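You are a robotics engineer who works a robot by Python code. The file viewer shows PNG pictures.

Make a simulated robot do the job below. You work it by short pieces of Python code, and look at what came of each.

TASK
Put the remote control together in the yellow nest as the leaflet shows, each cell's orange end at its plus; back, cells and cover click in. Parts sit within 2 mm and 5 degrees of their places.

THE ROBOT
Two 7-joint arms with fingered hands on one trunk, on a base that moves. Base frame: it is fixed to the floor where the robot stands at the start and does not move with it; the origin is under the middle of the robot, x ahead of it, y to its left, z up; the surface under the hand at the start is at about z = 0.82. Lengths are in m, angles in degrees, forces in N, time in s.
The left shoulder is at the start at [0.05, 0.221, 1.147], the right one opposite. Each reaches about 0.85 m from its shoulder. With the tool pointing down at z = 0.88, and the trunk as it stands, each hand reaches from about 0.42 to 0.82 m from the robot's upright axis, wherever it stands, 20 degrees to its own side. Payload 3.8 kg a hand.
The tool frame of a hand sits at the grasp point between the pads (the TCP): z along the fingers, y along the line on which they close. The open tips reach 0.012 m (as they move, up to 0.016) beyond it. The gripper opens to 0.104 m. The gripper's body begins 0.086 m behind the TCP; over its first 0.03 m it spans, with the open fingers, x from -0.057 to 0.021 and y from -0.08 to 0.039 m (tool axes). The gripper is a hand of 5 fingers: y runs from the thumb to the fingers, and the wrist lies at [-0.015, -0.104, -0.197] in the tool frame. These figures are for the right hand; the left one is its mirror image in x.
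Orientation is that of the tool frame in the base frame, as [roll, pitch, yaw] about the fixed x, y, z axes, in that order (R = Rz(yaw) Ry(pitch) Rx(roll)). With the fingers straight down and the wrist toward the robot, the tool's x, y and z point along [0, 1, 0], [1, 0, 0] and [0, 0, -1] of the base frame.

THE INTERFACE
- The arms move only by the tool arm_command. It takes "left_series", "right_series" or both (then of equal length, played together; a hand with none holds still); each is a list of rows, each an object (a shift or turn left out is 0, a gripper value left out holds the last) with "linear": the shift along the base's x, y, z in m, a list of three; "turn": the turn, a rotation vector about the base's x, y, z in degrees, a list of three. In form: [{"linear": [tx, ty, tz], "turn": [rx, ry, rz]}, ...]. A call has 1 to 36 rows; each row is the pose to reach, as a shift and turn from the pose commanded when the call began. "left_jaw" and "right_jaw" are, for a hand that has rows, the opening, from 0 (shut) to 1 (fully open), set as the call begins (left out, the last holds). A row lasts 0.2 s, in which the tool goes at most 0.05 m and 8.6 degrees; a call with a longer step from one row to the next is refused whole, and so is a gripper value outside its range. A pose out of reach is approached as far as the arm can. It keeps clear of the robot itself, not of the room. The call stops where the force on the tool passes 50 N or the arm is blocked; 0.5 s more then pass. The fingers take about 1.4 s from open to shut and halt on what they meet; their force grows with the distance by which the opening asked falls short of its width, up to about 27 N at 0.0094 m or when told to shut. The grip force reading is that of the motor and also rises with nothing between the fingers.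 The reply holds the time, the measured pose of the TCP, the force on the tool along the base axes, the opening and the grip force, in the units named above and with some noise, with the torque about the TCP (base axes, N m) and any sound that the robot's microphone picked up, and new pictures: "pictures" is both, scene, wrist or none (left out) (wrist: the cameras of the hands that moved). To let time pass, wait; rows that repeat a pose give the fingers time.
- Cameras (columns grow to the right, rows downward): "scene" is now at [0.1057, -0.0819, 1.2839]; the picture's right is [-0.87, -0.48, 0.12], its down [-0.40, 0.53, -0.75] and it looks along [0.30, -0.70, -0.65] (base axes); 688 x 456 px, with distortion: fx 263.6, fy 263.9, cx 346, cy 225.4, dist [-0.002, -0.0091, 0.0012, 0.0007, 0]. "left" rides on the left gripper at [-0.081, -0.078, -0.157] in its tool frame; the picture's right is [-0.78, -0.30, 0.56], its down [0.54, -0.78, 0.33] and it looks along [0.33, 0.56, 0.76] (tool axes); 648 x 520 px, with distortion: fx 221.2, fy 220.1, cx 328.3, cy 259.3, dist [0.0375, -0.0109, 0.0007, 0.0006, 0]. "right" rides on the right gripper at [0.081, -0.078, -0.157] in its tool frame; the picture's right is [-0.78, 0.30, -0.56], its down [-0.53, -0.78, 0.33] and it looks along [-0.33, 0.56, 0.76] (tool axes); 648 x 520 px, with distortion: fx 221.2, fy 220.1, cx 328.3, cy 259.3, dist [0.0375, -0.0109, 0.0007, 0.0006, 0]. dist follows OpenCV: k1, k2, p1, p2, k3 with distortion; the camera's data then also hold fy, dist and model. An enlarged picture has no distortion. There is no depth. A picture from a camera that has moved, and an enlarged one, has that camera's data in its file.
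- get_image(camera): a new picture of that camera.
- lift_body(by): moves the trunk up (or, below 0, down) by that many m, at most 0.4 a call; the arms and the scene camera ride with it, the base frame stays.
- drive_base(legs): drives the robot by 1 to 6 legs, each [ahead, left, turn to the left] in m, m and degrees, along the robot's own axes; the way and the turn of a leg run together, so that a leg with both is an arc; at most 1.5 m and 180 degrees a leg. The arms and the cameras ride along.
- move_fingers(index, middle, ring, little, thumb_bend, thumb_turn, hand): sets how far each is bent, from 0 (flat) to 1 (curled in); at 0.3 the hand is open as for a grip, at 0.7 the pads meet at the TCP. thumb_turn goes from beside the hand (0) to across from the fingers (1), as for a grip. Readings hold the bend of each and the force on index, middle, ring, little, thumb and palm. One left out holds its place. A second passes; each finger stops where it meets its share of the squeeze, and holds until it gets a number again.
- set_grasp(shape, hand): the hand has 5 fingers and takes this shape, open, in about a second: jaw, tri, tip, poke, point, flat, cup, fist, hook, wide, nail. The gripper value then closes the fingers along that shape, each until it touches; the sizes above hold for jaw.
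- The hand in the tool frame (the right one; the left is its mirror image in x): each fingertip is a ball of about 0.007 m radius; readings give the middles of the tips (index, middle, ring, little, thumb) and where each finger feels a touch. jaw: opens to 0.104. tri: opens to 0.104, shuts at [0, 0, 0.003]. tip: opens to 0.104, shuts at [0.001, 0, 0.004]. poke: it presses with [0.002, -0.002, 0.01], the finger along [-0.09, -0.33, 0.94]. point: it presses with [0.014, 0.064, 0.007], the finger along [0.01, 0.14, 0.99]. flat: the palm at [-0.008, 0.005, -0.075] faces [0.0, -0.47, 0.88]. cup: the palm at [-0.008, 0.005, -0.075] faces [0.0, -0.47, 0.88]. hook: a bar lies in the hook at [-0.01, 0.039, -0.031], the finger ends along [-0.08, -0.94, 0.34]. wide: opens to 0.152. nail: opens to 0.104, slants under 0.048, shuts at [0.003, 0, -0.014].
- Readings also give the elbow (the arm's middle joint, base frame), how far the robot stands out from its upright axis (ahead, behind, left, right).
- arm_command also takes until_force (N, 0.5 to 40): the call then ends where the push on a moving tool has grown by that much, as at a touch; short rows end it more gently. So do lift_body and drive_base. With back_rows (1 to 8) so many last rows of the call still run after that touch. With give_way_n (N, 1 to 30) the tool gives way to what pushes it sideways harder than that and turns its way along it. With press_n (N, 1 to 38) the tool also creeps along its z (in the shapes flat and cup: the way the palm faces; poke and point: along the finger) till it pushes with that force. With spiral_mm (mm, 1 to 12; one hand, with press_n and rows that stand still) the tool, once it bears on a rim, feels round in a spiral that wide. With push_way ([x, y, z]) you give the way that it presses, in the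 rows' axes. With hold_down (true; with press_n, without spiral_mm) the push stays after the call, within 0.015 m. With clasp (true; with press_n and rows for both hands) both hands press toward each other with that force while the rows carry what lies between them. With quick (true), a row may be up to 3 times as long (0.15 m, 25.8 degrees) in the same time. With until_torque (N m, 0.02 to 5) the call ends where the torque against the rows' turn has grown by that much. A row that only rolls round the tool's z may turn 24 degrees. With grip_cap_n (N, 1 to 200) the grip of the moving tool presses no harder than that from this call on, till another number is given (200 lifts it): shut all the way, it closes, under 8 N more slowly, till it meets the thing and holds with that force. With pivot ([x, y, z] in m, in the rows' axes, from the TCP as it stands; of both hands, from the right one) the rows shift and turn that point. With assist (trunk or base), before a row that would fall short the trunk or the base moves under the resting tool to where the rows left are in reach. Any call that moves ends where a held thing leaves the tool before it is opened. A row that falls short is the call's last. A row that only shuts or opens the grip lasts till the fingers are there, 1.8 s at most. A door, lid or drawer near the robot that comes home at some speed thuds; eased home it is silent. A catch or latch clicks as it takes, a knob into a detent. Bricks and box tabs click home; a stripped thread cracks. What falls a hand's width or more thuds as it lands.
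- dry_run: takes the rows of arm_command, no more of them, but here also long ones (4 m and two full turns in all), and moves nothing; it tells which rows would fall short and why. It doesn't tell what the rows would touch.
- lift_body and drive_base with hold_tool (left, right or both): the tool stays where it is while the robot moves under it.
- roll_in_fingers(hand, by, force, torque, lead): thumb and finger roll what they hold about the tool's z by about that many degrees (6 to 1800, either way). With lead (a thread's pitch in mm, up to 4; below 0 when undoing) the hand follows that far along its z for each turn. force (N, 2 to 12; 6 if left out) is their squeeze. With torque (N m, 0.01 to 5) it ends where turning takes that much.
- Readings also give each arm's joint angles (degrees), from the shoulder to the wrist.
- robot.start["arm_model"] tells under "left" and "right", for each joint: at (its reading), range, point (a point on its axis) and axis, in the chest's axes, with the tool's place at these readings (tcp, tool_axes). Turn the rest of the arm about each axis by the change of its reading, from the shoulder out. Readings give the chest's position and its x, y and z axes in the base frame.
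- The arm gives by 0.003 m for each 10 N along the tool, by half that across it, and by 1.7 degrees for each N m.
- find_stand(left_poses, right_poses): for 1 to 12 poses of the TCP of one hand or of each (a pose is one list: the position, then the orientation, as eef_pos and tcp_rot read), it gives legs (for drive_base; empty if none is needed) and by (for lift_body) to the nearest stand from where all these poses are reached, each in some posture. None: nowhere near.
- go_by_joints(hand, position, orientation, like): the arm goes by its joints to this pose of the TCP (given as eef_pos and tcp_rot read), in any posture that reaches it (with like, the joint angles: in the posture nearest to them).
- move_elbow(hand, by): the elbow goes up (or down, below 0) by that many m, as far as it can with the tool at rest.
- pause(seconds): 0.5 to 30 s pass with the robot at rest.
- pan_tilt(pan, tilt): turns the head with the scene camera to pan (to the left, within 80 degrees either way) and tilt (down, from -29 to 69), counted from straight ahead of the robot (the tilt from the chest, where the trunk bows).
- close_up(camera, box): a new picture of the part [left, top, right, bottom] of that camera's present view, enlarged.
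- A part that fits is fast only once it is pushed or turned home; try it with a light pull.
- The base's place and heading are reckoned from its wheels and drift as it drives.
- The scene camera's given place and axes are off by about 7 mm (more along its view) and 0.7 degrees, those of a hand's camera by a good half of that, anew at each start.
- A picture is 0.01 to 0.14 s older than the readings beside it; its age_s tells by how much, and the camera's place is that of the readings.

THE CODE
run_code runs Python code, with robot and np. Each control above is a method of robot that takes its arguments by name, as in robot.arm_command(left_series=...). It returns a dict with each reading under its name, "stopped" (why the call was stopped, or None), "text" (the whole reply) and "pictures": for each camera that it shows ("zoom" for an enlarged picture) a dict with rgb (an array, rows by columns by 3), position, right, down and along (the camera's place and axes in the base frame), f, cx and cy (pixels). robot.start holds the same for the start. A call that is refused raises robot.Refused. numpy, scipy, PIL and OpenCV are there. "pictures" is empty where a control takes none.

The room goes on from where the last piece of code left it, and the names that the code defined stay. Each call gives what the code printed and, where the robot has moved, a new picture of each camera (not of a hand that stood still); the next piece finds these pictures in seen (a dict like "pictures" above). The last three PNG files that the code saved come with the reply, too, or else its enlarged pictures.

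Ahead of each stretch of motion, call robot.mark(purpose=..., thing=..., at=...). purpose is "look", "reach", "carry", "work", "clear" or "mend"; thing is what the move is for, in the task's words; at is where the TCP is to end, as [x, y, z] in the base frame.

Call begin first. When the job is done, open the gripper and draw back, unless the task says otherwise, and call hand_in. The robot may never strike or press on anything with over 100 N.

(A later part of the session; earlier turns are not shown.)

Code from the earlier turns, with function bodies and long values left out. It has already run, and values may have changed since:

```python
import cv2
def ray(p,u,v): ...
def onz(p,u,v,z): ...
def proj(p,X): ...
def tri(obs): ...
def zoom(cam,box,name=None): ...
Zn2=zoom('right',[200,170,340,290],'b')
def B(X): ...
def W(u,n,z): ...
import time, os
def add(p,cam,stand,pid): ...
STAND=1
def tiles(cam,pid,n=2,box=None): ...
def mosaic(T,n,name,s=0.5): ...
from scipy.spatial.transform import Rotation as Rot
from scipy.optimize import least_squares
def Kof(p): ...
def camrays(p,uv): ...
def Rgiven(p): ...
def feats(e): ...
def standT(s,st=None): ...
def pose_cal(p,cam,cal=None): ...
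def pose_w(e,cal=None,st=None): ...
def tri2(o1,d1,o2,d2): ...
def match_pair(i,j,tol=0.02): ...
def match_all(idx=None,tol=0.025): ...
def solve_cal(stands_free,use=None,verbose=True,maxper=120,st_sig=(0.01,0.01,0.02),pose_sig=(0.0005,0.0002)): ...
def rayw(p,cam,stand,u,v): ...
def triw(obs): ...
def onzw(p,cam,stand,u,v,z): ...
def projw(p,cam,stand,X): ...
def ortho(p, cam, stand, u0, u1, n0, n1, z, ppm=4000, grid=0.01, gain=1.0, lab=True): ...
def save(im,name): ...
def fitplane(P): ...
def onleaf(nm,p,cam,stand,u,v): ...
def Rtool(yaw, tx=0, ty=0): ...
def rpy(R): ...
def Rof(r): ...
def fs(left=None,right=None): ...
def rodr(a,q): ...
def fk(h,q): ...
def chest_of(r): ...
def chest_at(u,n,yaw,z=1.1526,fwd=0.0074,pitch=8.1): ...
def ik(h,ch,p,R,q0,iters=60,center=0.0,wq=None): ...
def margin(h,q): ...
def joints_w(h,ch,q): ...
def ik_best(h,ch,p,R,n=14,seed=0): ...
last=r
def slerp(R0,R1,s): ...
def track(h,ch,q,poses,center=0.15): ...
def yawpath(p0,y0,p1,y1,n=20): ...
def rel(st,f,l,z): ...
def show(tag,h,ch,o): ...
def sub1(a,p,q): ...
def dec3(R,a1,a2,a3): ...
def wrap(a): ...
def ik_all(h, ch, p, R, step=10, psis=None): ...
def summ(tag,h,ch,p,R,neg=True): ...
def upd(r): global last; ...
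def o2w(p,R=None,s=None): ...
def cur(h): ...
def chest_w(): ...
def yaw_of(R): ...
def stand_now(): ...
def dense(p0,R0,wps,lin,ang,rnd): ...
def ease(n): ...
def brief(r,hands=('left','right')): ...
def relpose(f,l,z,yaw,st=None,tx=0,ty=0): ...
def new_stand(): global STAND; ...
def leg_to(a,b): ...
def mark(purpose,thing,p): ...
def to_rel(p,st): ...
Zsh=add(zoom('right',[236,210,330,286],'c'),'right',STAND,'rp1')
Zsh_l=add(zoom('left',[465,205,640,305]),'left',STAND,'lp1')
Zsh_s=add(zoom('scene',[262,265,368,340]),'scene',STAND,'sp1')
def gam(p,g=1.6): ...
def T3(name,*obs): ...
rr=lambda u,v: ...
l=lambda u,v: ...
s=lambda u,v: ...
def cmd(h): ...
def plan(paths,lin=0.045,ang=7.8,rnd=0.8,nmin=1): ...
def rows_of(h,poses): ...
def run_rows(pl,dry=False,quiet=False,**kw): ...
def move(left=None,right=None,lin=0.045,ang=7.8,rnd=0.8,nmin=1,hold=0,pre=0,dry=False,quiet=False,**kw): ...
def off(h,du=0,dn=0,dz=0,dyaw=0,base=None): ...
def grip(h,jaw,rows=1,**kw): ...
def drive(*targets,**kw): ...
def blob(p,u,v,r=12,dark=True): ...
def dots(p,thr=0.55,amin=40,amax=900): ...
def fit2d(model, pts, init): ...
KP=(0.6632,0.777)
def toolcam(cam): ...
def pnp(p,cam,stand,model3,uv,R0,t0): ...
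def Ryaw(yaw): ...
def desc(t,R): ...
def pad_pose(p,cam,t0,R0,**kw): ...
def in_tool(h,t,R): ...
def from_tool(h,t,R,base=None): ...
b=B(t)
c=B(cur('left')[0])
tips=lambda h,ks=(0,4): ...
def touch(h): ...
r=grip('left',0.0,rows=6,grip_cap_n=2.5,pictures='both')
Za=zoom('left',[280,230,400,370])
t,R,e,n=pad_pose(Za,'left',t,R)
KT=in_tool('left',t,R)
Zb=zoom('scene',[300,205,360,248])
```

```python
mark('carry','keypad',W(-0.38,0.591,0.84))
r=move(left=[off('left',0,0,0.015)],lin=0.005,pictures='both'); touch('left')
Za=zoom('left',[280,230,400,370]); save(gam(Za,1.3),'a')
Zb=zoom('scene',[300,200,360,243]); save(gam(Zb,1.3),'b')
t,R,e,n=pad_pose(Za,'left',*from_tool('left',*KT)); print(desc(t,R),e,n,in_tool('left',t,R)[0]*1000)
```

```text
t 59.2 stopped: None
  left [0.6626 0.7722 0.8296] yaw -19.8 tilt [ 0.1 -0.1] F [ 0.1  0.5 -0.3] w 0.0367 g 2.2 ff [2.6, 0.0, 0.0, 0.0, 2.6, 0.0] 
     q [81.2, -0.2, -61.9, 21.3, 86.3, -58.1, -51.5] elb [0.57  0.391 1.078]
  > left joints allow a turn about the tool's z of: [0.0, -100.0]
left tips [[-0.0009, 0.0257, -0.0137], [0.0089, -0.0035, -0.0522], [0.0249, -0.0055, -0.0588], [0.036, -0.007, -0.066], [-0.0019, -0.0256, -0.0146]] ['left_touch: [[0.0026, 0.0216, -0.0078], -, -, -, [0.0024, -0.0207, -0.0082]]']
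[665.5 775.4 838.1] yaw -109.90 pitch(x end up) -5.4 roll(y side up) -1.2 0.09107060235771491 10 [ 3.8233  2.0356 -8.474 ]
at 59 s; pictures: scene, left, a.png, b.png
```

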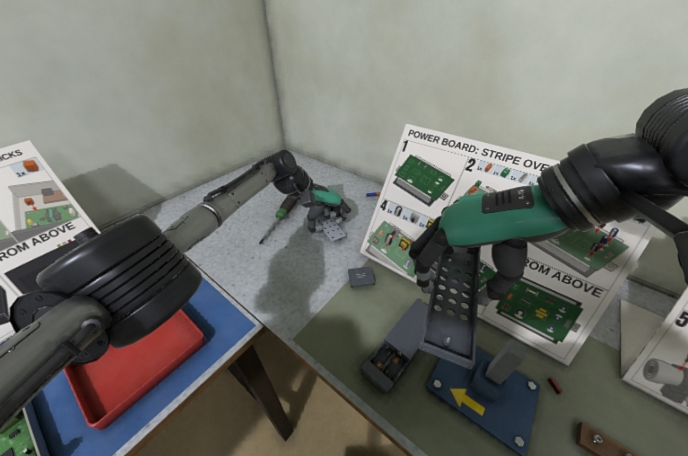

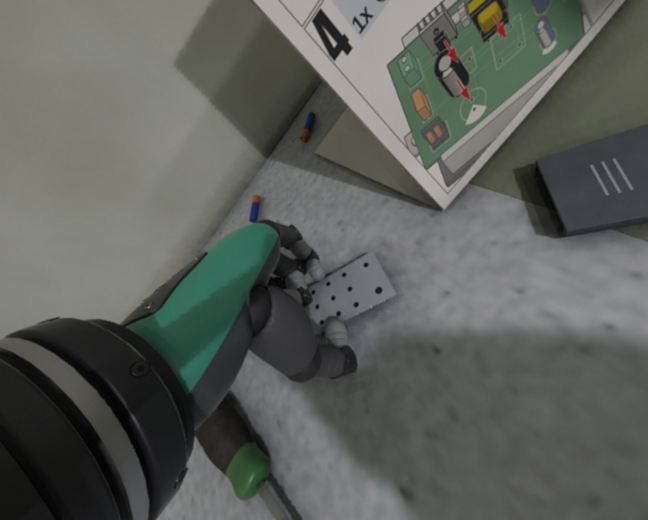

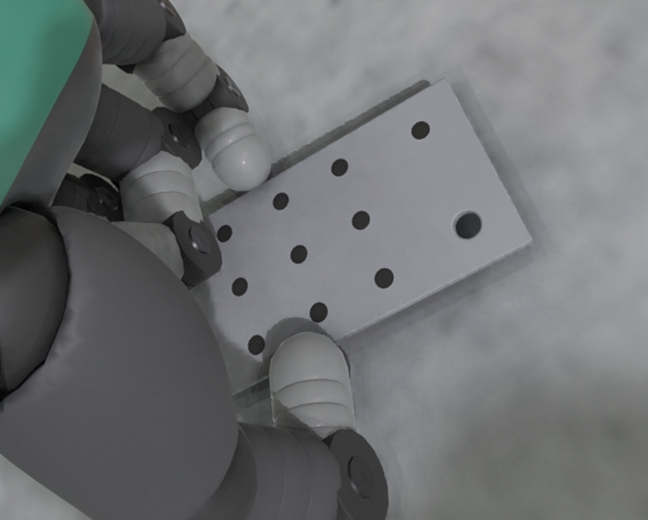

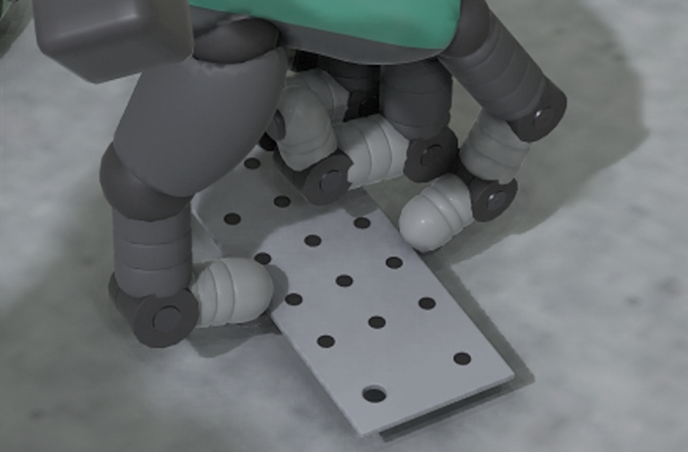

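```python
KT=in_tool('left',t,R)
print(B(relpose(0.56,0.15,0.98,-12)[0]))
r=move(left=[off('left',0,-0.005,0.03),relpose(0.57,0.15,0.98,-12)],lin=0.028,ang=5,pictures='both'); touch('left')
Za=zoom('left',[280,230,400,370]); save(gam(Za,1.3),'a')
t,R,e,n=pad_pose(Za,'left',*from_tool('left',*KT)); print(desc(t,R),e,n,in_tool('left',t,R)[0]*1000)
```

```text
[0.6829 0.5878 0.98  ]
t 62.1 stopped: None
  left [0.6928 0.5962 0.9791] yaw 29.3 tilt [ 0.2 -0. ] F [ 0.   0.4 -0.5] w 0.0367 g 2.7 ff [2.6, 0.0, 0.0, 0.0, 2.7, 0.0] 
     q [79.6, 48.5, -63.0, 105.1, 57.7, -77.0, 40.2] elb [0.69  0.179 1.091]
  > left joints allow a turn about the tool's z of: [130.0, -150.0]
left tips [[-0.0009, 0.0257, -0.0137], [0.0089, -0.0035, -0.0522], [0.0249, -0.0055, -0.0588], [0.036, -0.007, -0.066], [-0.0019, -0.0256, -0.0146]] ['left_touch: [[0.0032, 0.0207, -0.0078], -, -, -, [0.002, -0.0214, -0.0087]]']
[693.9 596.1 988.8] yaw -60.92 pitch(x end up) -6.7 roll(y side up) -1.2 0.15333894635107664 10 [ 0.9673  0.4202 -9.6788]
at 62 s; pictures: scene, left, a.png
```

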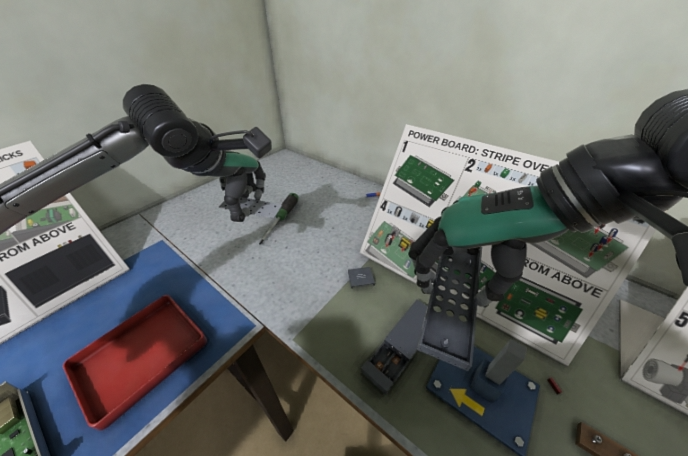

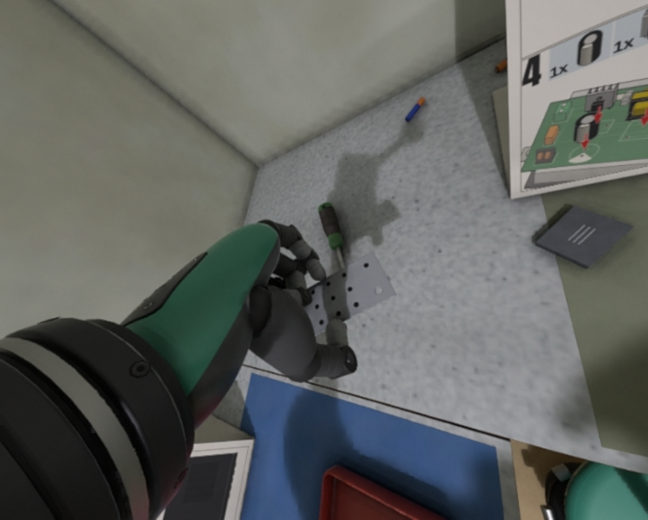

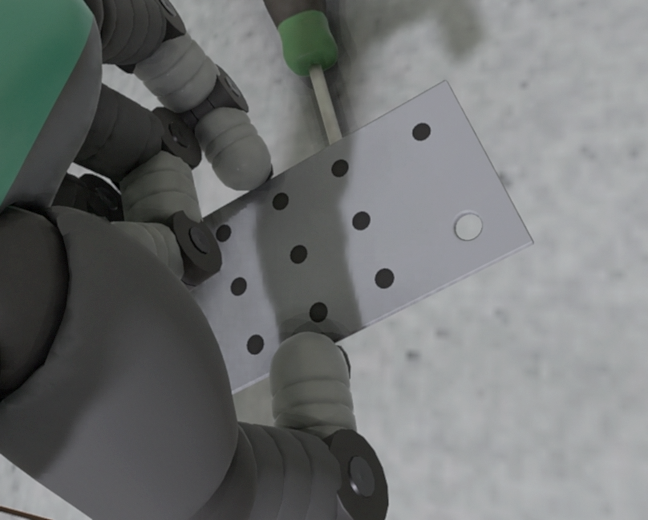

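```python
def cam_in_tool(p,h):
    Q=Rof(last[h+'_tcp_rot']); return (Q.T@(p['position']-np.array(last[h+'_eef_pos']))*1000).round(1),Rot.from_matrix(Q.T@Rgiven(p)).as_rotvec(degrees=True).round(2)
print(cam_in_tool(Za,'left'),cam_in_tool(seen['left'],'left'))
for k in range(3):
    rr_=robot.get_image(camera='left'); print(cam_in_tool(rr_['pictures']['left'],'left'),rr_['pictures']['left']['position'],rr_.get('left_eef_pos'))
print(cam_in_tool(robot.get_image(camera='right')['pictures']['right'],'right'))
p=robot.start['pictures']['left'];Q=Rof(robot.start['left_tcp_rot']);print(Q.T@(p['position']-robot.start['left_eef_pos'])*1000)
p=robot.start['pictures']['right'];Q=Rof(robot.start['right_tcp_rot']);print(Q.T@(p['position']-robot.start['right_eef_pos'])*1000)
add(seen['left'],'left',STAND,'l5'); tiles('left','l5',2,(340,20,648,330))
Zc2=add(zoom('left',[395,45,515,135]),'left',STAND,'l5'); save(gam(Zc2,1.3),'a')
Zcov=add(zoom('left',[525,190,640,282]),'left',STAND,'l5'); save(gam(Zcov,1.6),'b')
Zcov_s=add(zoom('scene',[335,258,390,294]),'scene',STAND,'sp1b'); save(gam(Zcov_s,1.6),'c')
```

```text
(array([ -82. ,  -78.3, -158.4]), array([ -38.54,  -38.65, -143.55])) (array([ -82. ,  -78.3, -158.4]), array([ -38.54,  -38.65, -143.55]))
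(array([ -82. ,  -78.3, -158.4]), array([ -38.54,  -38.65, -143.55])) [ 0.7476 -0.3247  1.1378] None
(array([ -82. ,  -78.3, -158.4]), array([ -38.54,  -38.65, -143.55])) [ 0.7476 -0.3247  1.1378] None
(array([ -82. ,  -78.3, -158.4]), array([ -38.54,  -38.65, -143.55])) [ 0.7476 -0.3247  1.1378] None
(array([  81.2,  -78. , -158. ]), array([-38.56,  38.59, 143.65]))
[ -80.9627  -78.7414 -157.9   ]
[  82.5751  -76.6249 -157.6901]
at 62 s; pictures: a.png, b.png, c.png
```

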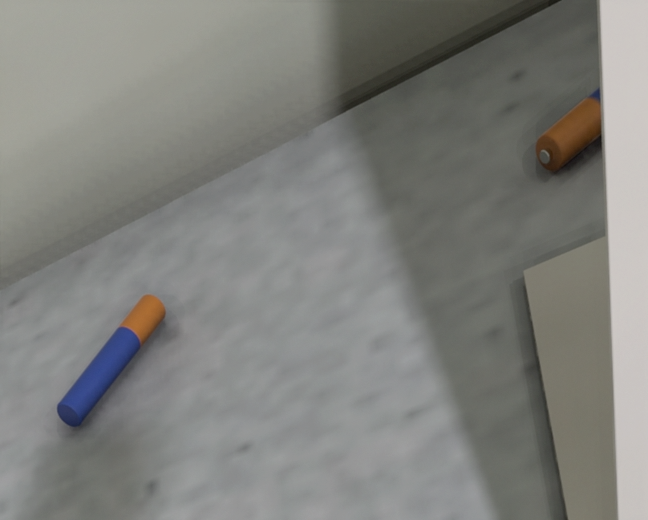

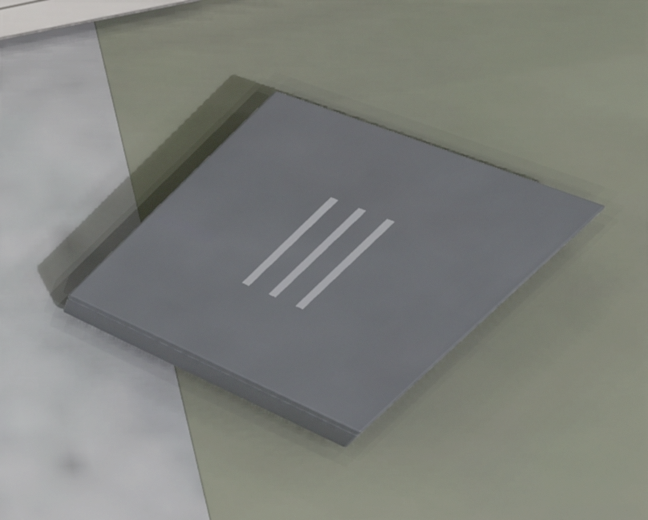

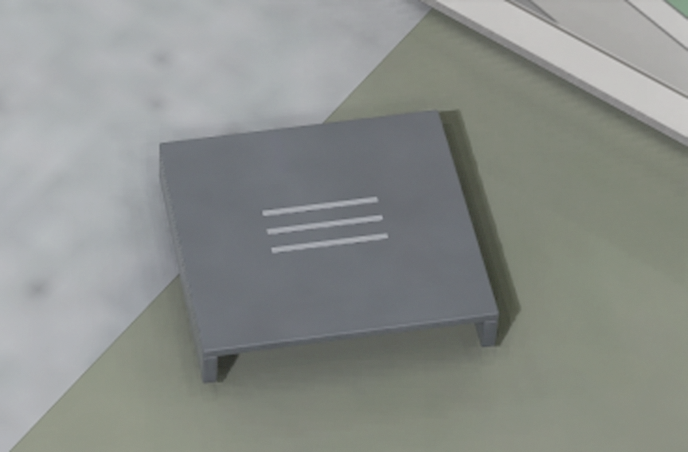

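```python
TCLOG={'left':[],'right':[]}
RTC={'left':Rot.from_rotvec([-38.55,-38.62,-143.6],degrees=True).as_matrix(),'right':Rot.from_rotvec([-38.55,38.62,143.6],degrees=True).as_matrix()}
PTC={'left':np.array([-0.0812,-0.078,-0.1575]),'right':np.array([0.0812,-0.078,-0.1575])}
HP={}
def upd(r):
    global last
    if 'right_eef_pos' in r or 'left_eef_pos' in r:
        last={**last,**{k:v for k,v in r.items() if k!='pictures'}}
        for h in ('left','right'):
            p=r['pictures'].get(h) or robot.get_image(camera=h)['pictures'][h]; HP[h]=p
            if h+'_eef_pos' in r:
                Q=Rof(r[h+'_tcp_rot']); TCLOG[h].append(np.r_[Q.T@(p['position']-np.array(r[h+'_eef_pos'])),Rot.from_matrix(RTC[h].T@Q.T@Rgiven(p)).as_rotvec()])
    return r
def tool_of(p,h,stand=None):
    R=Rgiven(p)@RTC[h].T; return o2w(np.array(p['position'])-R@PTC[h],R,stand)
def cur(h): return tool_of(HP[h],h)
for h in ('left','right'): HP[h]=robot.get_image(camera=h)['pictures'][h]
def arcpts(a,b,n=20):
    f,l,th=leg_to(a,b); out=[];x=np.array(a,float)
    for k in range(n):
        m=np.radians(x[2]+th/n/2); x=x+np.array([(f*np.sin(m)+l*np.cos(m))/n,(f*np.cos(m)-l*np.sin(m))/n,th/n]); out.append(x)
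    return out
LEGS=[(-0.045,0.55),(0.62,0.45),(-0.69,0.56)]
def base_clear(st):
    C=[(0.17,0.27,0.08),(0.17,-0.27,0.08),(0,0,0.28),(-0.2,0.2,0.17),(-0.2,-0.2,0.17)]
    return min(np.hypot(rel(st,f,l,0)[0]-u,rel(st,f,l,0)[1]-n)-r-0.035 for f,l,r in C for u,n in LEGS)
def check_drive(*tg):
    a=stand_now()
    for b in tg: print(b,'clear',round(min(base_clear(s) for s in arcpts(a,b)),3)); a=b
print(base_clear(stand_now())); check_drive((0.12,0.12,28),(-0.37,0.09,0))
KT=in_tool('left',*pad_pose(Za,'left',t,R)[:2]); print(KT[0]*1000)
mark('carry','front shell',W(-0.369,0.591,0.84))
r=drive((0.12,0.12,28),(-0.37,0.09,0)); touch('left')
```

```text
0.04134499433907511
(0.12, 0.12, 28) clear -0.017
(-0.37, 0.09, 0) clear 0.04
[ 1.7704  0.6151 -8.7158]
t 67.1 stopped: None
  left [-0.2119  0.6747  0.9797] yaw -10.1 tilt [-0.   0.1] F [0.  0.2 0.2] w 0.0367 g 2.7 ff [2.6, 0.1, 0.0, 0.1, 2.5, 0.0] 
     q [79.5, 48.5, -63.0, 105.2, 57.5, -76.8, 40.1] elb [0.051 0.35  1.095]
  right [-0.5097  0.4624  1.0205] yaw 65.7 tilt [-0.2 -0. ] F [ 0.2 -0.5  0.7] w 0.0409 g 11.5 ff [6.1, 5.3, 0.1, 0.0, 11.5, 0.0] 
     q [95.6, 79.9, -73.0, 138.7, 103.7, -62.8, -4.6] elb [-0.879  0.256  1.155]
stand [-0.377  0.106  1.823] out [0.636, 0.378, 0.498, 0.571]
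left tips [[-0.0009, 0.0257, -0.0137], [0.0089, -0.0035, -0.0522], [0.0249, -0.0055, -0.0588], [0.036, -0.007, -0.066], [-0.0019, -0.0256, -0.0146]] ['left_touch: [[0.0028, 0.0208, -0.0079], -, -, -, [0.0019, -0.0207, -0.0079]]']
at 67 s; pictures: scene, right, left
```

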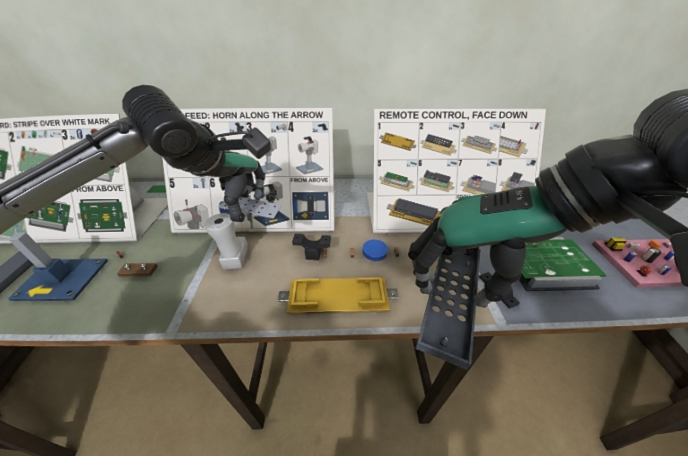

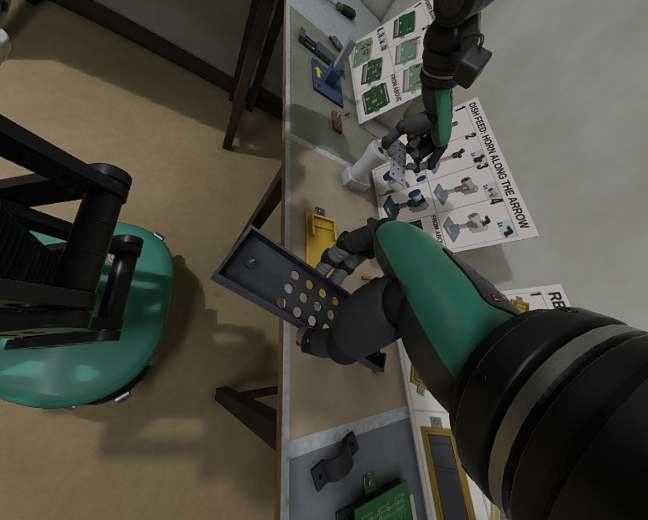

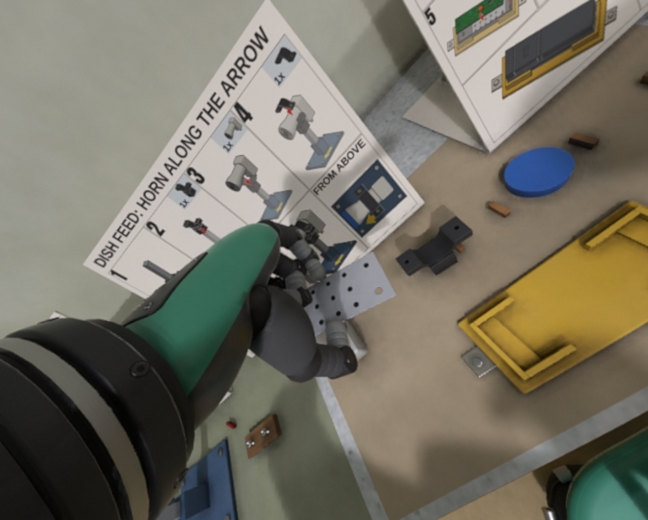

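```python
for c in ('left','right','scene'): add(seen[c],c,STAND,c[0]+'n1')
tiles('scene','sn1',3,(100,100,600,340)); tiles('left','ln1',3,(230,0,648,420)); tiles('right','rn1',2,(290,40,540,260)); tiles('right','rn1',1,(290,400,470,520))
def on_robot(e):
    return np.zeros(len(e['rays']),bool)
t0=time.time(); match_all(tol=0.04); X,e,par=solve_cal([1,2,3],maxper=60); print(time.time()-t0)
Zn_s=add(zoom('scene',[270,255,406,335]),'scene',STAND,'sn1'); save(Zn_s['rgb'],'a')
Zn_l=add(zoom('left',[450,240,590,400]),'left',STAND,'ln1'); save(Zn_l['rgb'],'b')
Zn_l2=add(zoom('left',[560,180,648,280]),'left',STAND,'ln1'); save(Zn_l2['rgb'],'c')
```

```text
scene rot deg [-0.06 -0.22  0.05] mm [-1.7  4.4 14. ] sd [0.02 0.03 0.02] [0.2 0.7 0.5]
left rot deg [ 0.09 -0.28  0.11] mm [-2.  -0.4  3.3] sd [0.02 0.02 0.03] [0.5 0.4 0.7]
right rot deg [-0.06 -0.2  -0.07] mm [ 3.4  1.4 -0.5] sd [0.03 0.02 0.03] [0.5 0.3 0.7]
{1: (np.float64(0.1), np.float64(-0.7), np.float64(0.52)), 2: (np.float64(1.7), np.float64(3.3), np.float64(0.41)), 3: (np.float64(3.3), np.float64(-0.6), np.float64(0.21))}
n 16961 median px 0.18800610072412371 pose dev max 0.08770952709315308 0.0008457155697079491
34.13500213623047
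at 67 s; pictures: a.png, b.png, c.png
```

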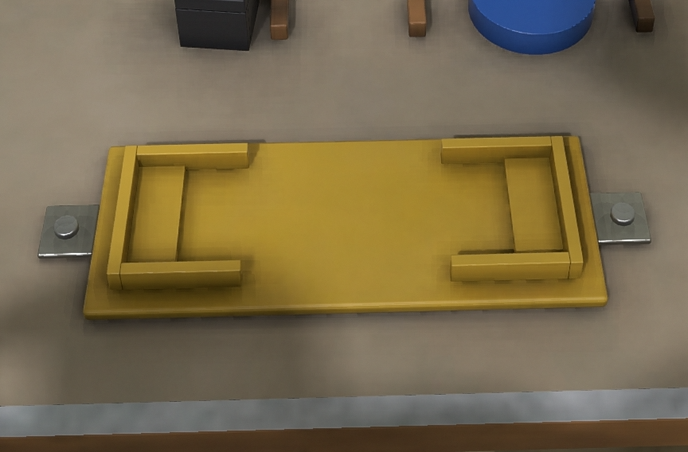

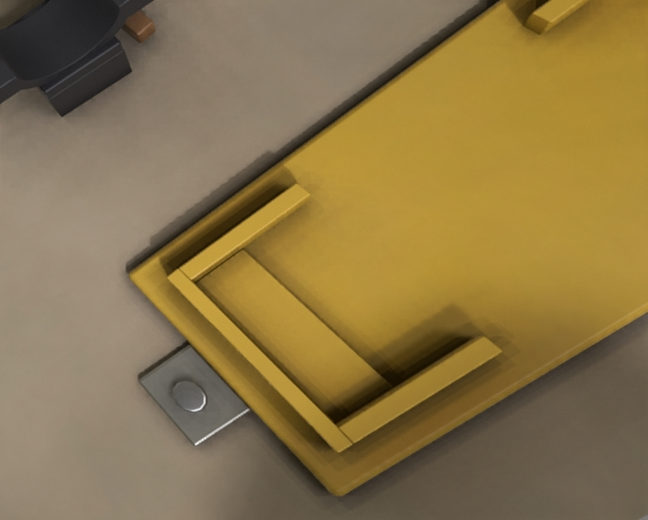

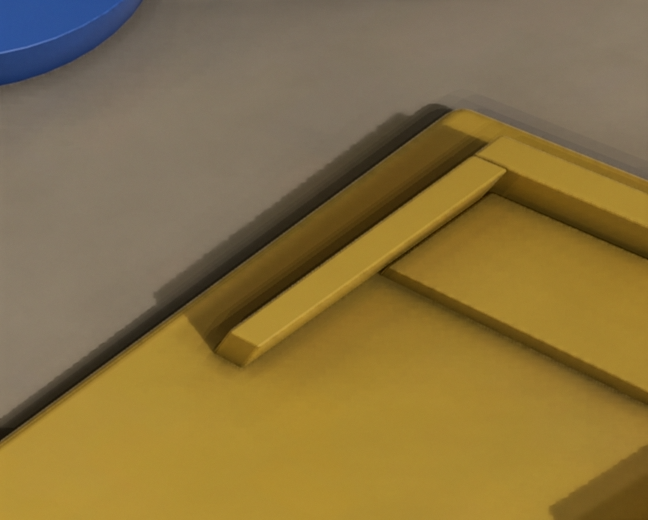

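```python
s=lambda u,v:(Zn_s,'scene',3,u,v); l=lambda u,v:(Zn_l,'left',3,u,v); l2=lambda u,v:(Zn_l2,'left',3,u,v)
T3('boltL',s(66,225),l(189,396))
T3('L wall far outer',s(124,146),l(169,276));T3('L wall near outer',s(108,275),l(339,451))
T3('LF side end outer',s(248,143),l(297,184));T3('LF side end inner',s(247,154),l(310,195))
T3('LN side end inner',s(241,260),l(485,337));T3('LN side end outer',s(240,273),l(501,351))
T3('L ledge far',s(186,166),l(244,251));T3('L plate near',s(84,315),l(338,492))
T3('RF side end outer',s(441,140),l2(233,331));T3('RF side end inner',s(442,151),l2(260,349)); T3('R wall far outer',s(563,136),l2(502,137)); T3('R ledge far',s(505,159),l2(392,266)); T3('RF side foot',s(442,163),l2(243,366))
save(np.vstack([ortho(Zn_s,'scene',3,-0.47,-0.27,0.55,0.63,0.837,ppm=5000),ortho(Zn2,'right',1,-0.47,-0.27,0.55,0.63,0.837,ppm=5000)]),'a')
Zg=zoom('right',[200,210,400,390]); save(gam(Zg),'b')
Zgs=zoom('scene',[380,235,520,375]); save(gam(Zgs),'c')
```

```text
boltL [-259.1  593.8  823. ] [0.1, 0.1]
L wall far outer [-280.6  623.8  835. ] [0.9, 0.9]
L wall near outer [-281.5  563.5  833.6] [0.2, 0.2]
LF side end outer [-330.8  624.6  834.5] [0.1, 0.1]
LF side end inner [-330.7  620.   833.2] [0.3, 0.3]
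LN side end inner [-331.4  568.3  834.9] [0.1, 0.1]
LN side end outer [-331.4  563.9  833.1] [0.3, 0.3]
L ledge far [-304.9  618.4  827.7] [0.1, 0.1]
L plate near [-272.7  554.6  821.2] [0.8, 0.8]
RF side end outer [-411.2  625.1  834.6] [0.7, 0.7]
RF side end inner [-411.4  620.4  833.3] [0.6, 0.6]
R wall far outer [-461.6  625.9  834.5] [0.1, 0.1]
R ledge far [-437.5  620.   827.8] [0.4, 0.4]
RF side foot [-411.4  620.8  824.5] [0.3, 0.3]
at 67 s; pictures: a.png, b.png, c.png
```

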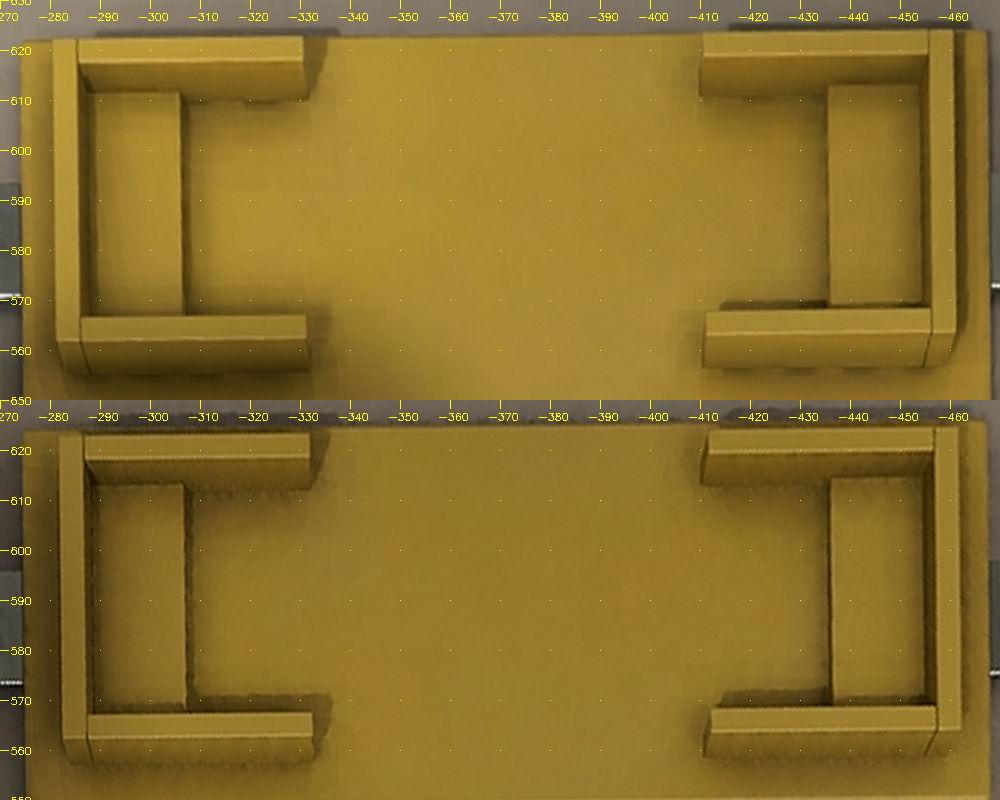

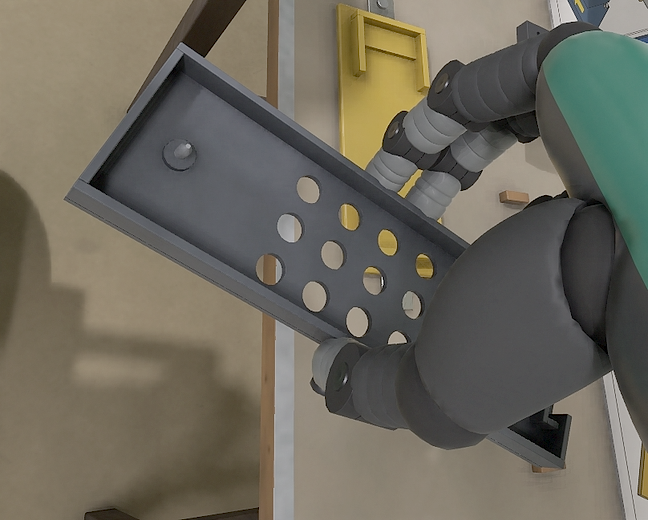

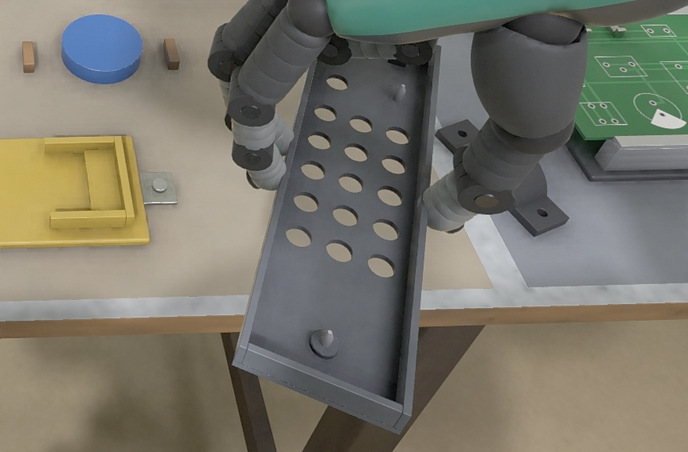

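```python
from scipy.ndimage import map_coordinates
def box(x0,x1,y0,y1,z0,z1): return np.array([[x0,y0,z0],[x1,y1,z1]],float)/1000
def seg(a,b): return np.array([a,b],float)/1000
def rect(x0,x1,y0,y1,z): return [seg((x0,y0,z),(x1,y0,z)),seg((x0,y1,z),(x1,y1,z)),seg((x0,y0,z),(x0,y1,z)),seg((x1,y0,z),(x1,y1,z))]
def circ(x,y,z,r,n=12): 
    a=np.linspace(0,2*np.pi,n+1); r=r*(1+(np.pi/n)**2/3); return [seg((x+r*np.cos(a[i]),y+r*np.sin(a[i]),z),(x+r*np.cos(a[i+1]),y+r*np.sin(a[i+1]),z)) for i in range(n)]
def hidden(Xw,o,solids):
    hid=np.zeros(len(Xw),bool)
    for (t,R),boxes in solids:
        a=(Xw-t)@R; b=(o-t)@R; d=b-a; d/=np.linalg.norm(d,axis=1)[:,None]; d[np.abs(d)<1e-9]=1e-9
        for bx in boxes:
            t0=(bx[0]+1.5e-4-a)/d; t1=(bx[1]-1.5e-4-a)/d
            lo=np.minimum(t0,t1).max(1); hi=np.maximum(t0,t1).min(1); hid|=(hi>np.maximum(lo,0))
    return hid
def samp(segs,n):
    P=[];T=[]
    for s,k in zip(segs,n):
        f=(np.arange(k)+0.5)/k; P.append(s[0]+f[:,None]*(s[1]-s[0])); T.append(np.repeat([(s[1]-s[0])/np.linalg.norm(s[1]-s[0])],k,0))
    return np.vstack(P),np.vstack(T)
def prep(p):
    if '_g' not in p: p['_g']=[cv2.GaussianBlur(np.sqrt(p['rgb'][...,c].astype(np.float32)/255)*255,(0,0),0.8) for c in range(3)]
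    return p['_g']
def find_edges(p,uv,nr,w,thr):
    g=prep(p); k=np.arange(-w-1,w+1.01,0.5); tg=np.c_[-nr[:,1],nr[:,0]]
    prof=0
    for s in (-2,-1,0,1,2):
        q=uv[:,None]+k[None,:,None]*nr[:,None]+s*tg[:,None]; prof=prof+np.stack([map_coordinates(c,[q[...,1],q[...,0]],order=1,mode='nearest') for c in g],-1)/5
    G=np.linalg.norm(prof[:,2:]-prof[:,:-2],axis=2)/np.sqrt(3); kk=k[1:-1]
    pk=np.zeros_like(G); pk[:,1:-1]=np.where((G[:,1:-1]>=G[:,:-2])&(G[:,1:-1]>G[:,2:]),G[:,1:-1],0)
    j=(np.minimum(pk,12)**0.7*np.exp(-0.5*(kk/(0.6*w))**2)).argmax(1).clip(1,len(kk)-2); i=np.arange(len(uv))
    a,b,c=G[i,j-1],G[i,j],G[i,j+1]; d=kk[j]+0.5*np.clip(0.5*(a-c)/(a-2*b+c-1e-9),-0.5,0.5)
    return d,pk[i,j]>thr
def fit_model(model,pose,views,dims=None,free='xyzrpw',fdims=(),others=(),wins=(10,6,3,2.5),thr=1.6,step=0.002,sig=None,mask=None,quiet=False):
    # model(dims)->(segments,boxes); views: (p,cam,stand); free: x,y,z shifts, r,p,w turns about the part's own x,y,z
    dims=dict(dims or {}); t0,R0=pose; names='xyzrpw'; idx=[names.index(c) for c in free]
    def unpack(x):
        v=np.zeros(6); v[idx]=x[:len(idx)]; d=dict(dims)
        for k,nm in enumerate(fdims): d[nm]=dims[nm]+x[len(idx)+k]
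        return t0+R0@v[:3]/1000,R0@Rot.from_rotvec(v[3:],degrees=True).as_matrix(),d
    segs,_=model(dims); ns=[max(1,int(np.linalg.norm(s[1]-s[0])/step)) for s in segs]
    x=np.zeros(len(idx)+len(fdims)); sg=np.array(sig if sig is not None else [5]*len(x),float)
    for w in wins:
        t,R,d=unpack(x); segs,boxes=model(d); P,T=samp(segs,ns); Xw=P@R.T+t; obs=[]
        for p,cam,st in views:
            uv=projw(p,cam,st,Xw); tg=projw(p,cam,st,Xw+1e-4*T@R.T)-uv; tg/=np.linalg.norm(tg,axis=1)[:,None]+1e-12; nr=np.c_[-tg[:,1],tg[:,0]]
            H,Wd=p['rgb'].shape[:2]; o=pose_w(dict(p=p,cam=cam,stand=st))[1]
            ok=(uv[:,0]>w+3)&(uv[:,0]<Wd-w-4)&(uv[:,1]>w+3)&(uv[:,1]<H-w-4)&~hidden(Xw,o,[((t,R),boxes)]+list(others))
            if p.get('_mask') is not None: ok&=~p['_mask'][np.clip(uv[:,1].astype(int),0,H-1),np.clip(uv[:,0].astype(int),0,Wd-1)]
            i=np.nonzero(ok)[0]
            if len(i)==0: continue
            dd,good=find_edges(p,uv[i],nr[i],w,thr); i=i[good]; obs.append((p,cam,st,i,uv[i]+dd[good,None]*nr[i],nr[i]))
        def res(x):
            t,R,d=unpack(x); P=samp(model(d)[0],ns)[0] if fdims else P0; Xw=P@R.T+t
            return np.r_[np.concatenate([((projw(p,cam,st,Xw[i])-q)*nr).sum(1) for p,cam,st,i,q,nr in obs]),x/sg]
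        P0=P; o=least_squares(res,x,loss='cauchy',f_scale=max(0.5,w/6),max_nfev=12); x=o.x
    t,R,d=unpack(x); e=o.fun[:-len(x)]
    if not quiet: print('fit',desc(t,R),{k:round(d[k],2) for k in fdims},'n',len(e),'inl %.2f'%(np.abs(e)<1).mean(),'med %.2f'%np.median(np.abs(e)))
    return (t,R),d
def overlay(view,items,g=1.5,step=0.001):
    p,cam,st=view; im=np.ascontiguousarray(gam(p,g)); o=pose_w(dict(p=p,cam=cam,stand=st))[1]
    solids=[(pose,m[1]) for m,pose in items]
    for k,(m,(t,R)) in enumerate(items):
        P,T=samp(m[0],[max(1,int(np.linalg.norm(s[1]-s[0])/step)) for s in m[0]]); Xw=P@R.T+t
        for q in projw(p,cam,st,Xw[~hidden(Xw,o,solids)]):
            x,y=int(round(q[0])),int(round(q[1]))
            if 0<=x<im.shape[1] and 0<=y<im.shape[0]: im[y,x]=[(255,0,0),(0,255,255),(0,255,0),(255,0,255)][k%4]
    return im
ND=dict(L=85.6,Wd=25.6,t=5.,H=15.,g=40.,led=66.,hl=8.,hp=4.)
def nest_m(d):
    L,Wd,t,H,g=d['L'],d['Wd'],d['t'],d['H'],d['g']; S=[];Bx=[box(-L-13,L+13,-Wd-13,Wd+13,0,d['hp'])]
    for a in (1,-1):
        S+=[seg((a*L,-Wd,H),(a*L,Wd,H)),seg((a*(L+t),-Wd-t,H),(a*(L+t),Wd+t,H)),seg((a*d['led'],-Wd,d['hl']),(a*d['led'],Wd,d['hl']))]
        Bx+=[box(*sorted((a*L,a*(L+t))),-Wd-t,Wd+t,0,H),box(*sorted((a*L,a*d['led'])),-Wd,Wd,0,d['hl'])]
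        for b in (1,-1):
            S+=[seg((a*g,b*Wd,H),(a*L,b*Wd,H)),seg((a*g,b*(Wd+t),H),(a*(L+t),b*(Wd+t),H)),seg((a*g,b*Wd,H),(a*g,b*(Wd+t),H))]
            Bx.append(box(*sorted((a*g,a*L)),*sorted((b*Wd,b*(Wd+t))),0,H))
    return S,Bx
NEST=(W(-0.3712,0.5945,0.8197),Ryaw(-89.45))
vs=[(Zn_s,'scene',3),(Zn_l,'left',3),(Zn_l2,'left',3)]
NEST,ND=fit_model(nest_m,NEST,vs,ND,free='xyzw',fdims=('L','Wd','t','g','led','hl'),wins=(6,4,3,2.5))
for v in [vs[:1],vs[1:],[(Zn2,'right',1)]]: fit_model(nest_m,NEST,v,ND,free='xyw',wins=(8,4,3,2.5))
save(overlay(vs[0],[(nest_m(ND),NEST)],1),'a');save(overlay(vs[1],[(nest_m(ND),NEST)],1),'b')
SD=dict(L=85.,Wd=25.,H=11.,t=2.5,te=2.5,tt=3.,f=2.5,hx=34.,r=4.2)
HOLES=[(-16*i,y) for i in range(5) for y in (-14,0,14)]+[(20,12)]
def shell_m(d,holes=True):
    L,Wd,H,t=d['L'],d['Wd'],d['H'],d['t']; Li=L-d['te'];Lt=L-d['tt'];Wi=Wd-t
    S=[seg((-L,b*Wd,z),(L,b*Wd,z)) for b in (1,-1) for z in (0,H)]+[seg((-Lt,b*Wi,H),(Li,b*Wi,H)) for b in (1,-1)]+[seg((-L,-Wd,z),(-L,Wd,z)) for z in (0,H)]+[seg((-Lt,-Wi,H),(-Lt,Wi,H)),seg((L,-Wd,0),(L,Wd,0))]
    for b in (1,-1): S+=[seg((L,b*8,H),(L,b*Wd,H)),seg((Li,b*12,H),(Li,b*Wi,H))]+[seg((a*L,b*Wd,0),(a*L,b*Wd,H)) for a in (1,-1)]
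    if holes:
        for x,y in HOLES: S+=circ(d['hx']+x,y,d['f'],d['r'],10)
    Bx=[box(-L,L,-Wd,Wd,0,d['f']),box(-L,L,Wi,Wd,0,H),box(-L,L,-Wd,-Wi,0,H),box(-L,-Lt,-Wd,Wd,0,H),box(Li,L,7.5,Wd,0,H),box(Li,L,-Wd,-7.5,0,H)]
    return S,Bx
SHP=(W(0.5477,0.5883,0.8202),Ryaw(88.9))
vs0=[(Zsh_l,'left',2),(Zsh_s,'scene',2),(Zsh,'right',2)]
_,SD=fit_model(shell_m,SHP,vs0,SD,free='xyzw',fdims=('L','Wd','H','t','te','tt','f','hx','r'),wins=(6,4,3,2.5))
for v in vs0: fit_model(shell_m,_,[v],SD,free='xyzw',fdims=('Wd','H','t','te','tt','f','hx','r'),wins=(5,3,2.5))
save(overlay(vs0[1],[(shell_m(SD),_)]),'c')
```

```text
fit [-371.1  594.9  819.2] yaw -89.40 pitch(x end up) 0.0 roll(y side up) 0.0 {'L': np.float64(85.43), 'Wd': np.float64(25.62), 't': np.float64(4.98), 'g': np.float64(40.3), 'led': np.float64(65.94), 'hl': np.float64(9.91)} n 600 inl 0.89 med 0.23
fit [-370.9  594.9  819.2] yaw -89.41 pitch(x end up) 0.0 roll(y side up) 0.0 {} n 351 inl 1.00 med 0.29
fit [-371.1  594.9  819.2] yaw -89.40 pitch(x end up) 0.0 roll(y side up) 0.0 {} n 250 inl 0.95 med 0.18
fit [-372.2  595.   819.2] yaw -89.42 pitch(x end up) 0.0 roll(y side up) 0.0 {} n 354 inl 0.99 med 0.08
fit [548.5 587.7 819.6] yaw 88.94 pitch(x end up) 0.0 roll(y side up) 0.0 {'L': np.float64(84.8), 'Wd': np.float64(24.79), 'H': np.float64(12.12), 't': np.float64(2.24), 'te': np.float64(2.28), 'tt': np.float64(0.0), 'f': np.float64(1.59), 'hx': np.float64(33.84), 'r': np.float64(3.9)} n 1935 inl 0.70 med 0.61
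fit [548.5 588.4 820.5] yaw 88.97 pitch(x end up) 0.0 roll(y side up) 0.0 {'Wd': np.float64(25.01), 'H': np.float64(10.81), 't': np.float64(2.65), 'te': np.float64(2.57), 'tt': np.float64(-0.01), 'f': np.float64(0.26), 'hx': np.float64(34.0), 'r': np.float64(4.18)} n 687 inl 0.93 med 0.12
fit [551.8 590.7 812.9] yaw 88.98 pitch(x end up) 0.0 roll(y side up) 0.0 {'Wd': np.float64(25.24), 'H': np.float64(11.84), 't': np.float64(2.47), 'te': np.float64(0.04), 'tt': np.float64(0.06), 'f': np.float64(2.57), 'hx': np.float64(32.88), 'r': np.float64(4.41)} n 634 inl 0.92 med 0.10
fit [548.2 587.8 823. ] yaw 88.94 pitch(x end up) 0.0 roll(y side up) 0.0 {'Wd': np.float64(24.77), 'H': np.float64(9.28), 't': np.float64(2.22), 'te': np.float64(2.41), 'tt': np.float64(-0.01), 'f': np.float64(0.34), 'hx': np.float64(34.13), 'r': np.float64(4.08)} n 633 inl 0.93 med 0.10
at 67 s; pictures: a.png, b.png, c.png
```

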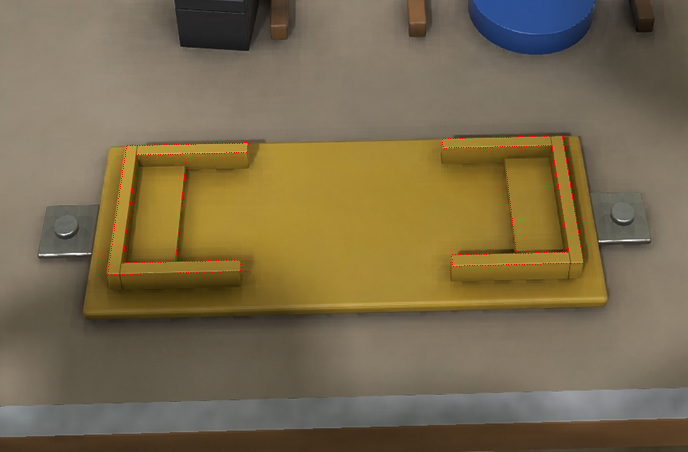

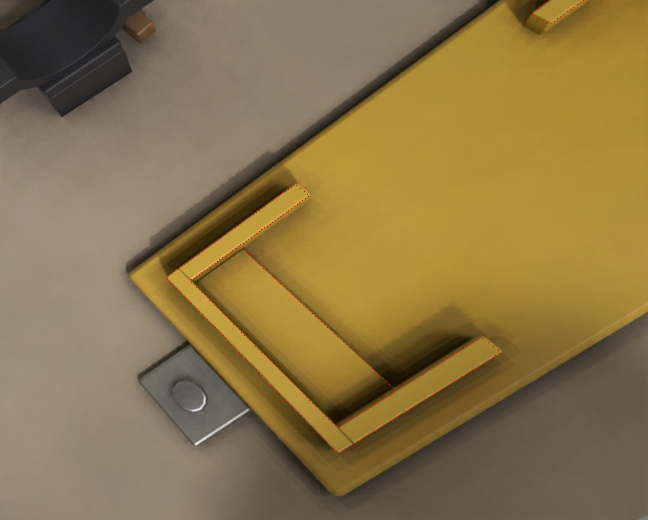

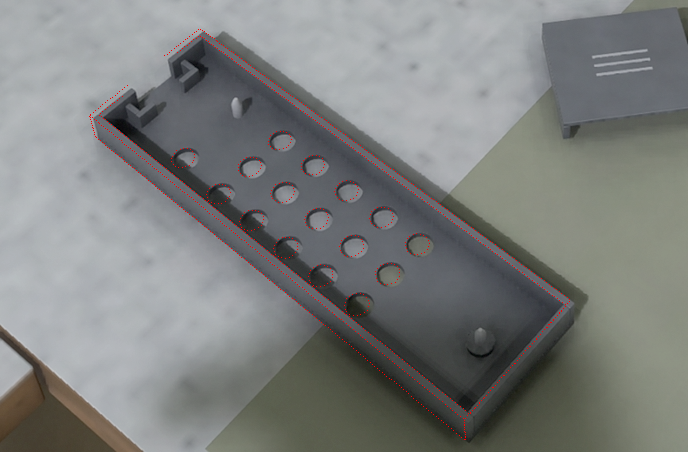

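```python
SD=dict(L=85.,Wd=25.,H=11.,t=2.5,te=2.5,tt=2.5,f=2.5,hx=34.,r=4.2)
shell_e=lambda d:shell_m(d,False)
hp=lambda i,y:(0.034-0.016*i,y/1000,0.00125)
M=[hp(4,14),hp(4,0),hp(4,-14),hp(3,14),hp(3,0),hp(3,-14),hp(2,14),hp(2,0),hp(2,-14),hp(1,14),hp(1,0),(-0.085,0.025,0.011),(-0.085,-0.025,0.011),(0.085,-0.025,0.011)]
uvR=[(307,189),(289,227),(269,269),(349,217),(333,254),(315,296),(387,242),(374,280),(358,322),(425,266),(411,304),(181,42),(65,198),(564,466)]
p,Q=cur('right'); R0=np.array([-Q[:,0],Q[:,1],-Q[:,2]]).T
t,R,e=pnp(Zg,'right',3,np.array(M),np.array(uvR,float),R0,p+Q@np.array([0,-0.003,0.0115])); print(desc(t,R),e)
(ts,Rs_),d1=fit_model(shell_e,(t,R),[(Zg,'right',3)],SD,fdims=('H','t','te','tt'),wins=(5,3,2.5),sig=[5]*6+[1]*4)
(t2,R2),d2=fit_model(shell_e,(ts,Rs_),[(Zgs,'scene',3)],SD,fdims=('H','t','tt'),wins=(8,5,3,2.5),sig=[5]*6+[1]*3)
print(desc(*cur('right')),in_tool('right',ts,Rs_)[0]*1000,Rot.from_matrix(R0.T@Rs_).as_rotvec(degrees=True))
save(overlay((Zg,'right',3),[(shell_m(d1),(ts,Rs_))]),'a');save(overlay((Zgs,'scene',3),[(shell_m(d2),(t2,R2))]),'b')
```

```text
[-512.9  462.3 1006.5] yaw -24.70 pitch(x end up) -1.4 roll(y side up) 2.3 1.5083548812014687
fit [-513.   462.3 1006.3] yaw -25.55 pitch(x end up) -1.7 roll(y side up) -0.7 {'H': np.float64(11.39), 't': np.float64(2.41), 'te': np.float64(2.23), 'tt': np.float64(2.49)} n 401 inl 0.95 med 0.14
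fit [-512.7  463.1 1010.2] yaw -26.02 pitch(x end up) -2.8 roll(y side up) -0.7 {'H': np.float64(6.04), 't': np.float64(2.39), 'tt': np.float64(-0.01)} n 444 inl 0.88 med 0.31
[-509.4  462.2 1020.5] yaw 155.45 pitch(x end up) -0.0 roll(y side up) 0.2 [-1.5828 -3.2639 14.1843] [-0.8063  1.7646 -1.0005]
at 67 s; pictures: a.png, b.png
```

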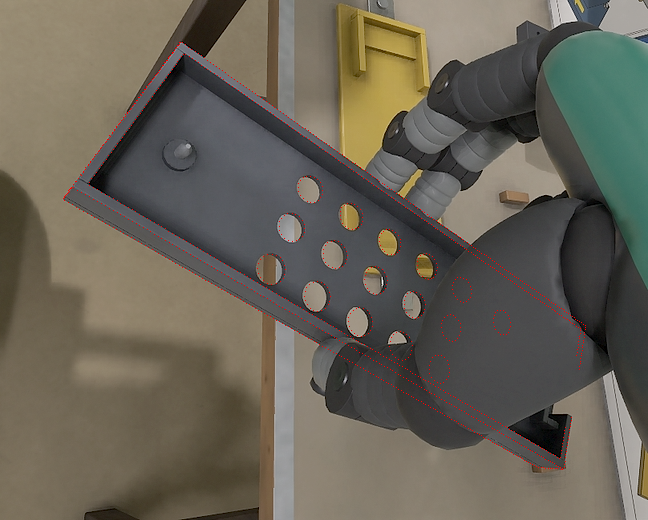

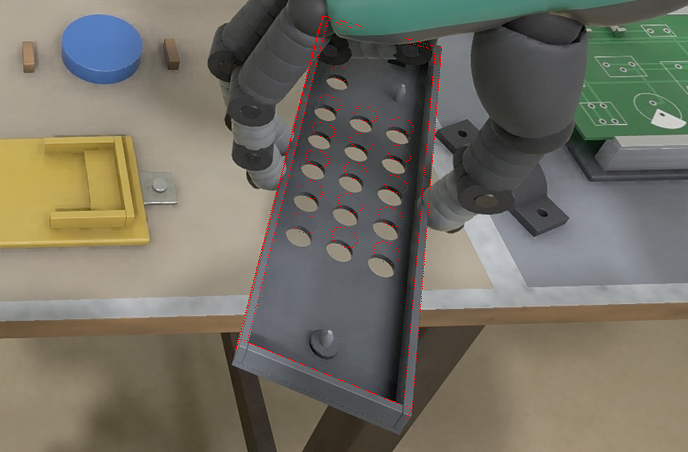

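```python
SD.update(H=11.3,t=2.4,te=2.4,tt=2.4,f=2.4)
Ms=[hp(i,y) for i in (4,3,2,1,0) for y in (14,0,-14)]+[(0.054,0.012,0.00125)]
uvS=[(298,237),(339,251),(381,266),(305,202),(345,216),(385,230),(312,171),(350,183),(389,196),(319,141),(356,153),(393,164),(325,113),(361,124),(397,136),(337,83)]
uvS=np.array([blob(Zgs,*q,15,dark=False) for q in uvS])
t2,R2,e=pnp(Zgs,'scene',3,np.array(Ms),uvS,Rs_,ts); print(desc(t2,R2),e)
(t2,R2),d2=fit_model(shell_e,(t2,R2),[(Zgs,'scene',3)],SD,wins=(4,3,2.5))
print((projw(Zgs,'scene',3,np.array(Ms)@Rs_.T+ts)-uvS).mean(0),Zgs['f'])
for k in range(9): T3('h',(Zg,'right',3,*uvR[k]),(Zgs,'scene',3,*uvS[k])); print('      ',(B(Rs_@np.array(M[k])+ts)*1000).round(1))
```

```text
[-512.   461.9 1004.9] yaw -25.70 pitch(x end up) -1.3 roll(y side up) -0.1 0.03814876044571043
fit [-511.9  461.  1004.6] yaw -25.99 pitch(x end up) -2.6 roll(y side up) -0.9 {} n 480 inl 0.88 med 0.31
[ 3.2626 -3.1003] 848.8
h [-486.6  441.6 1006.2] [0.2, 0.2]
       [-487.5  441.3 1008.3]
h [-499.3  435.7 1006.1] [0.3, 0.3]
       [-500.1  435.3 1008.4]
h [-512.2  429.9 1005.8] [0.3, 0.3]
       [-512.7  429.2 1008.6]
h [-493.8  456.6 1005.4] [0.4, 0.4]
       [-494.4  455.7 1007.8]
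h [-506.3  450.4 1005.8] [0.5, 0.5]
       [-507.   449.7 1007.9]
h [-519.2  444.5 1005.3] [0.5, 0.5]
       [-519.6  443.7 1008.1]
h [-500.7  470.8 1005.2] [0.4, 0.4]
       [-501.3  470.2 1007.3]
h [-513.4  465.  1005.2] [0.6, 0.6]
       [-513.9  464.1 1007.5]
h [-526.3  459.2 1004.8] [0.5, 0.5]
       [-526.5  458.1 1007.6]
at 67 s; pictures: none, as the robot has not moved
```

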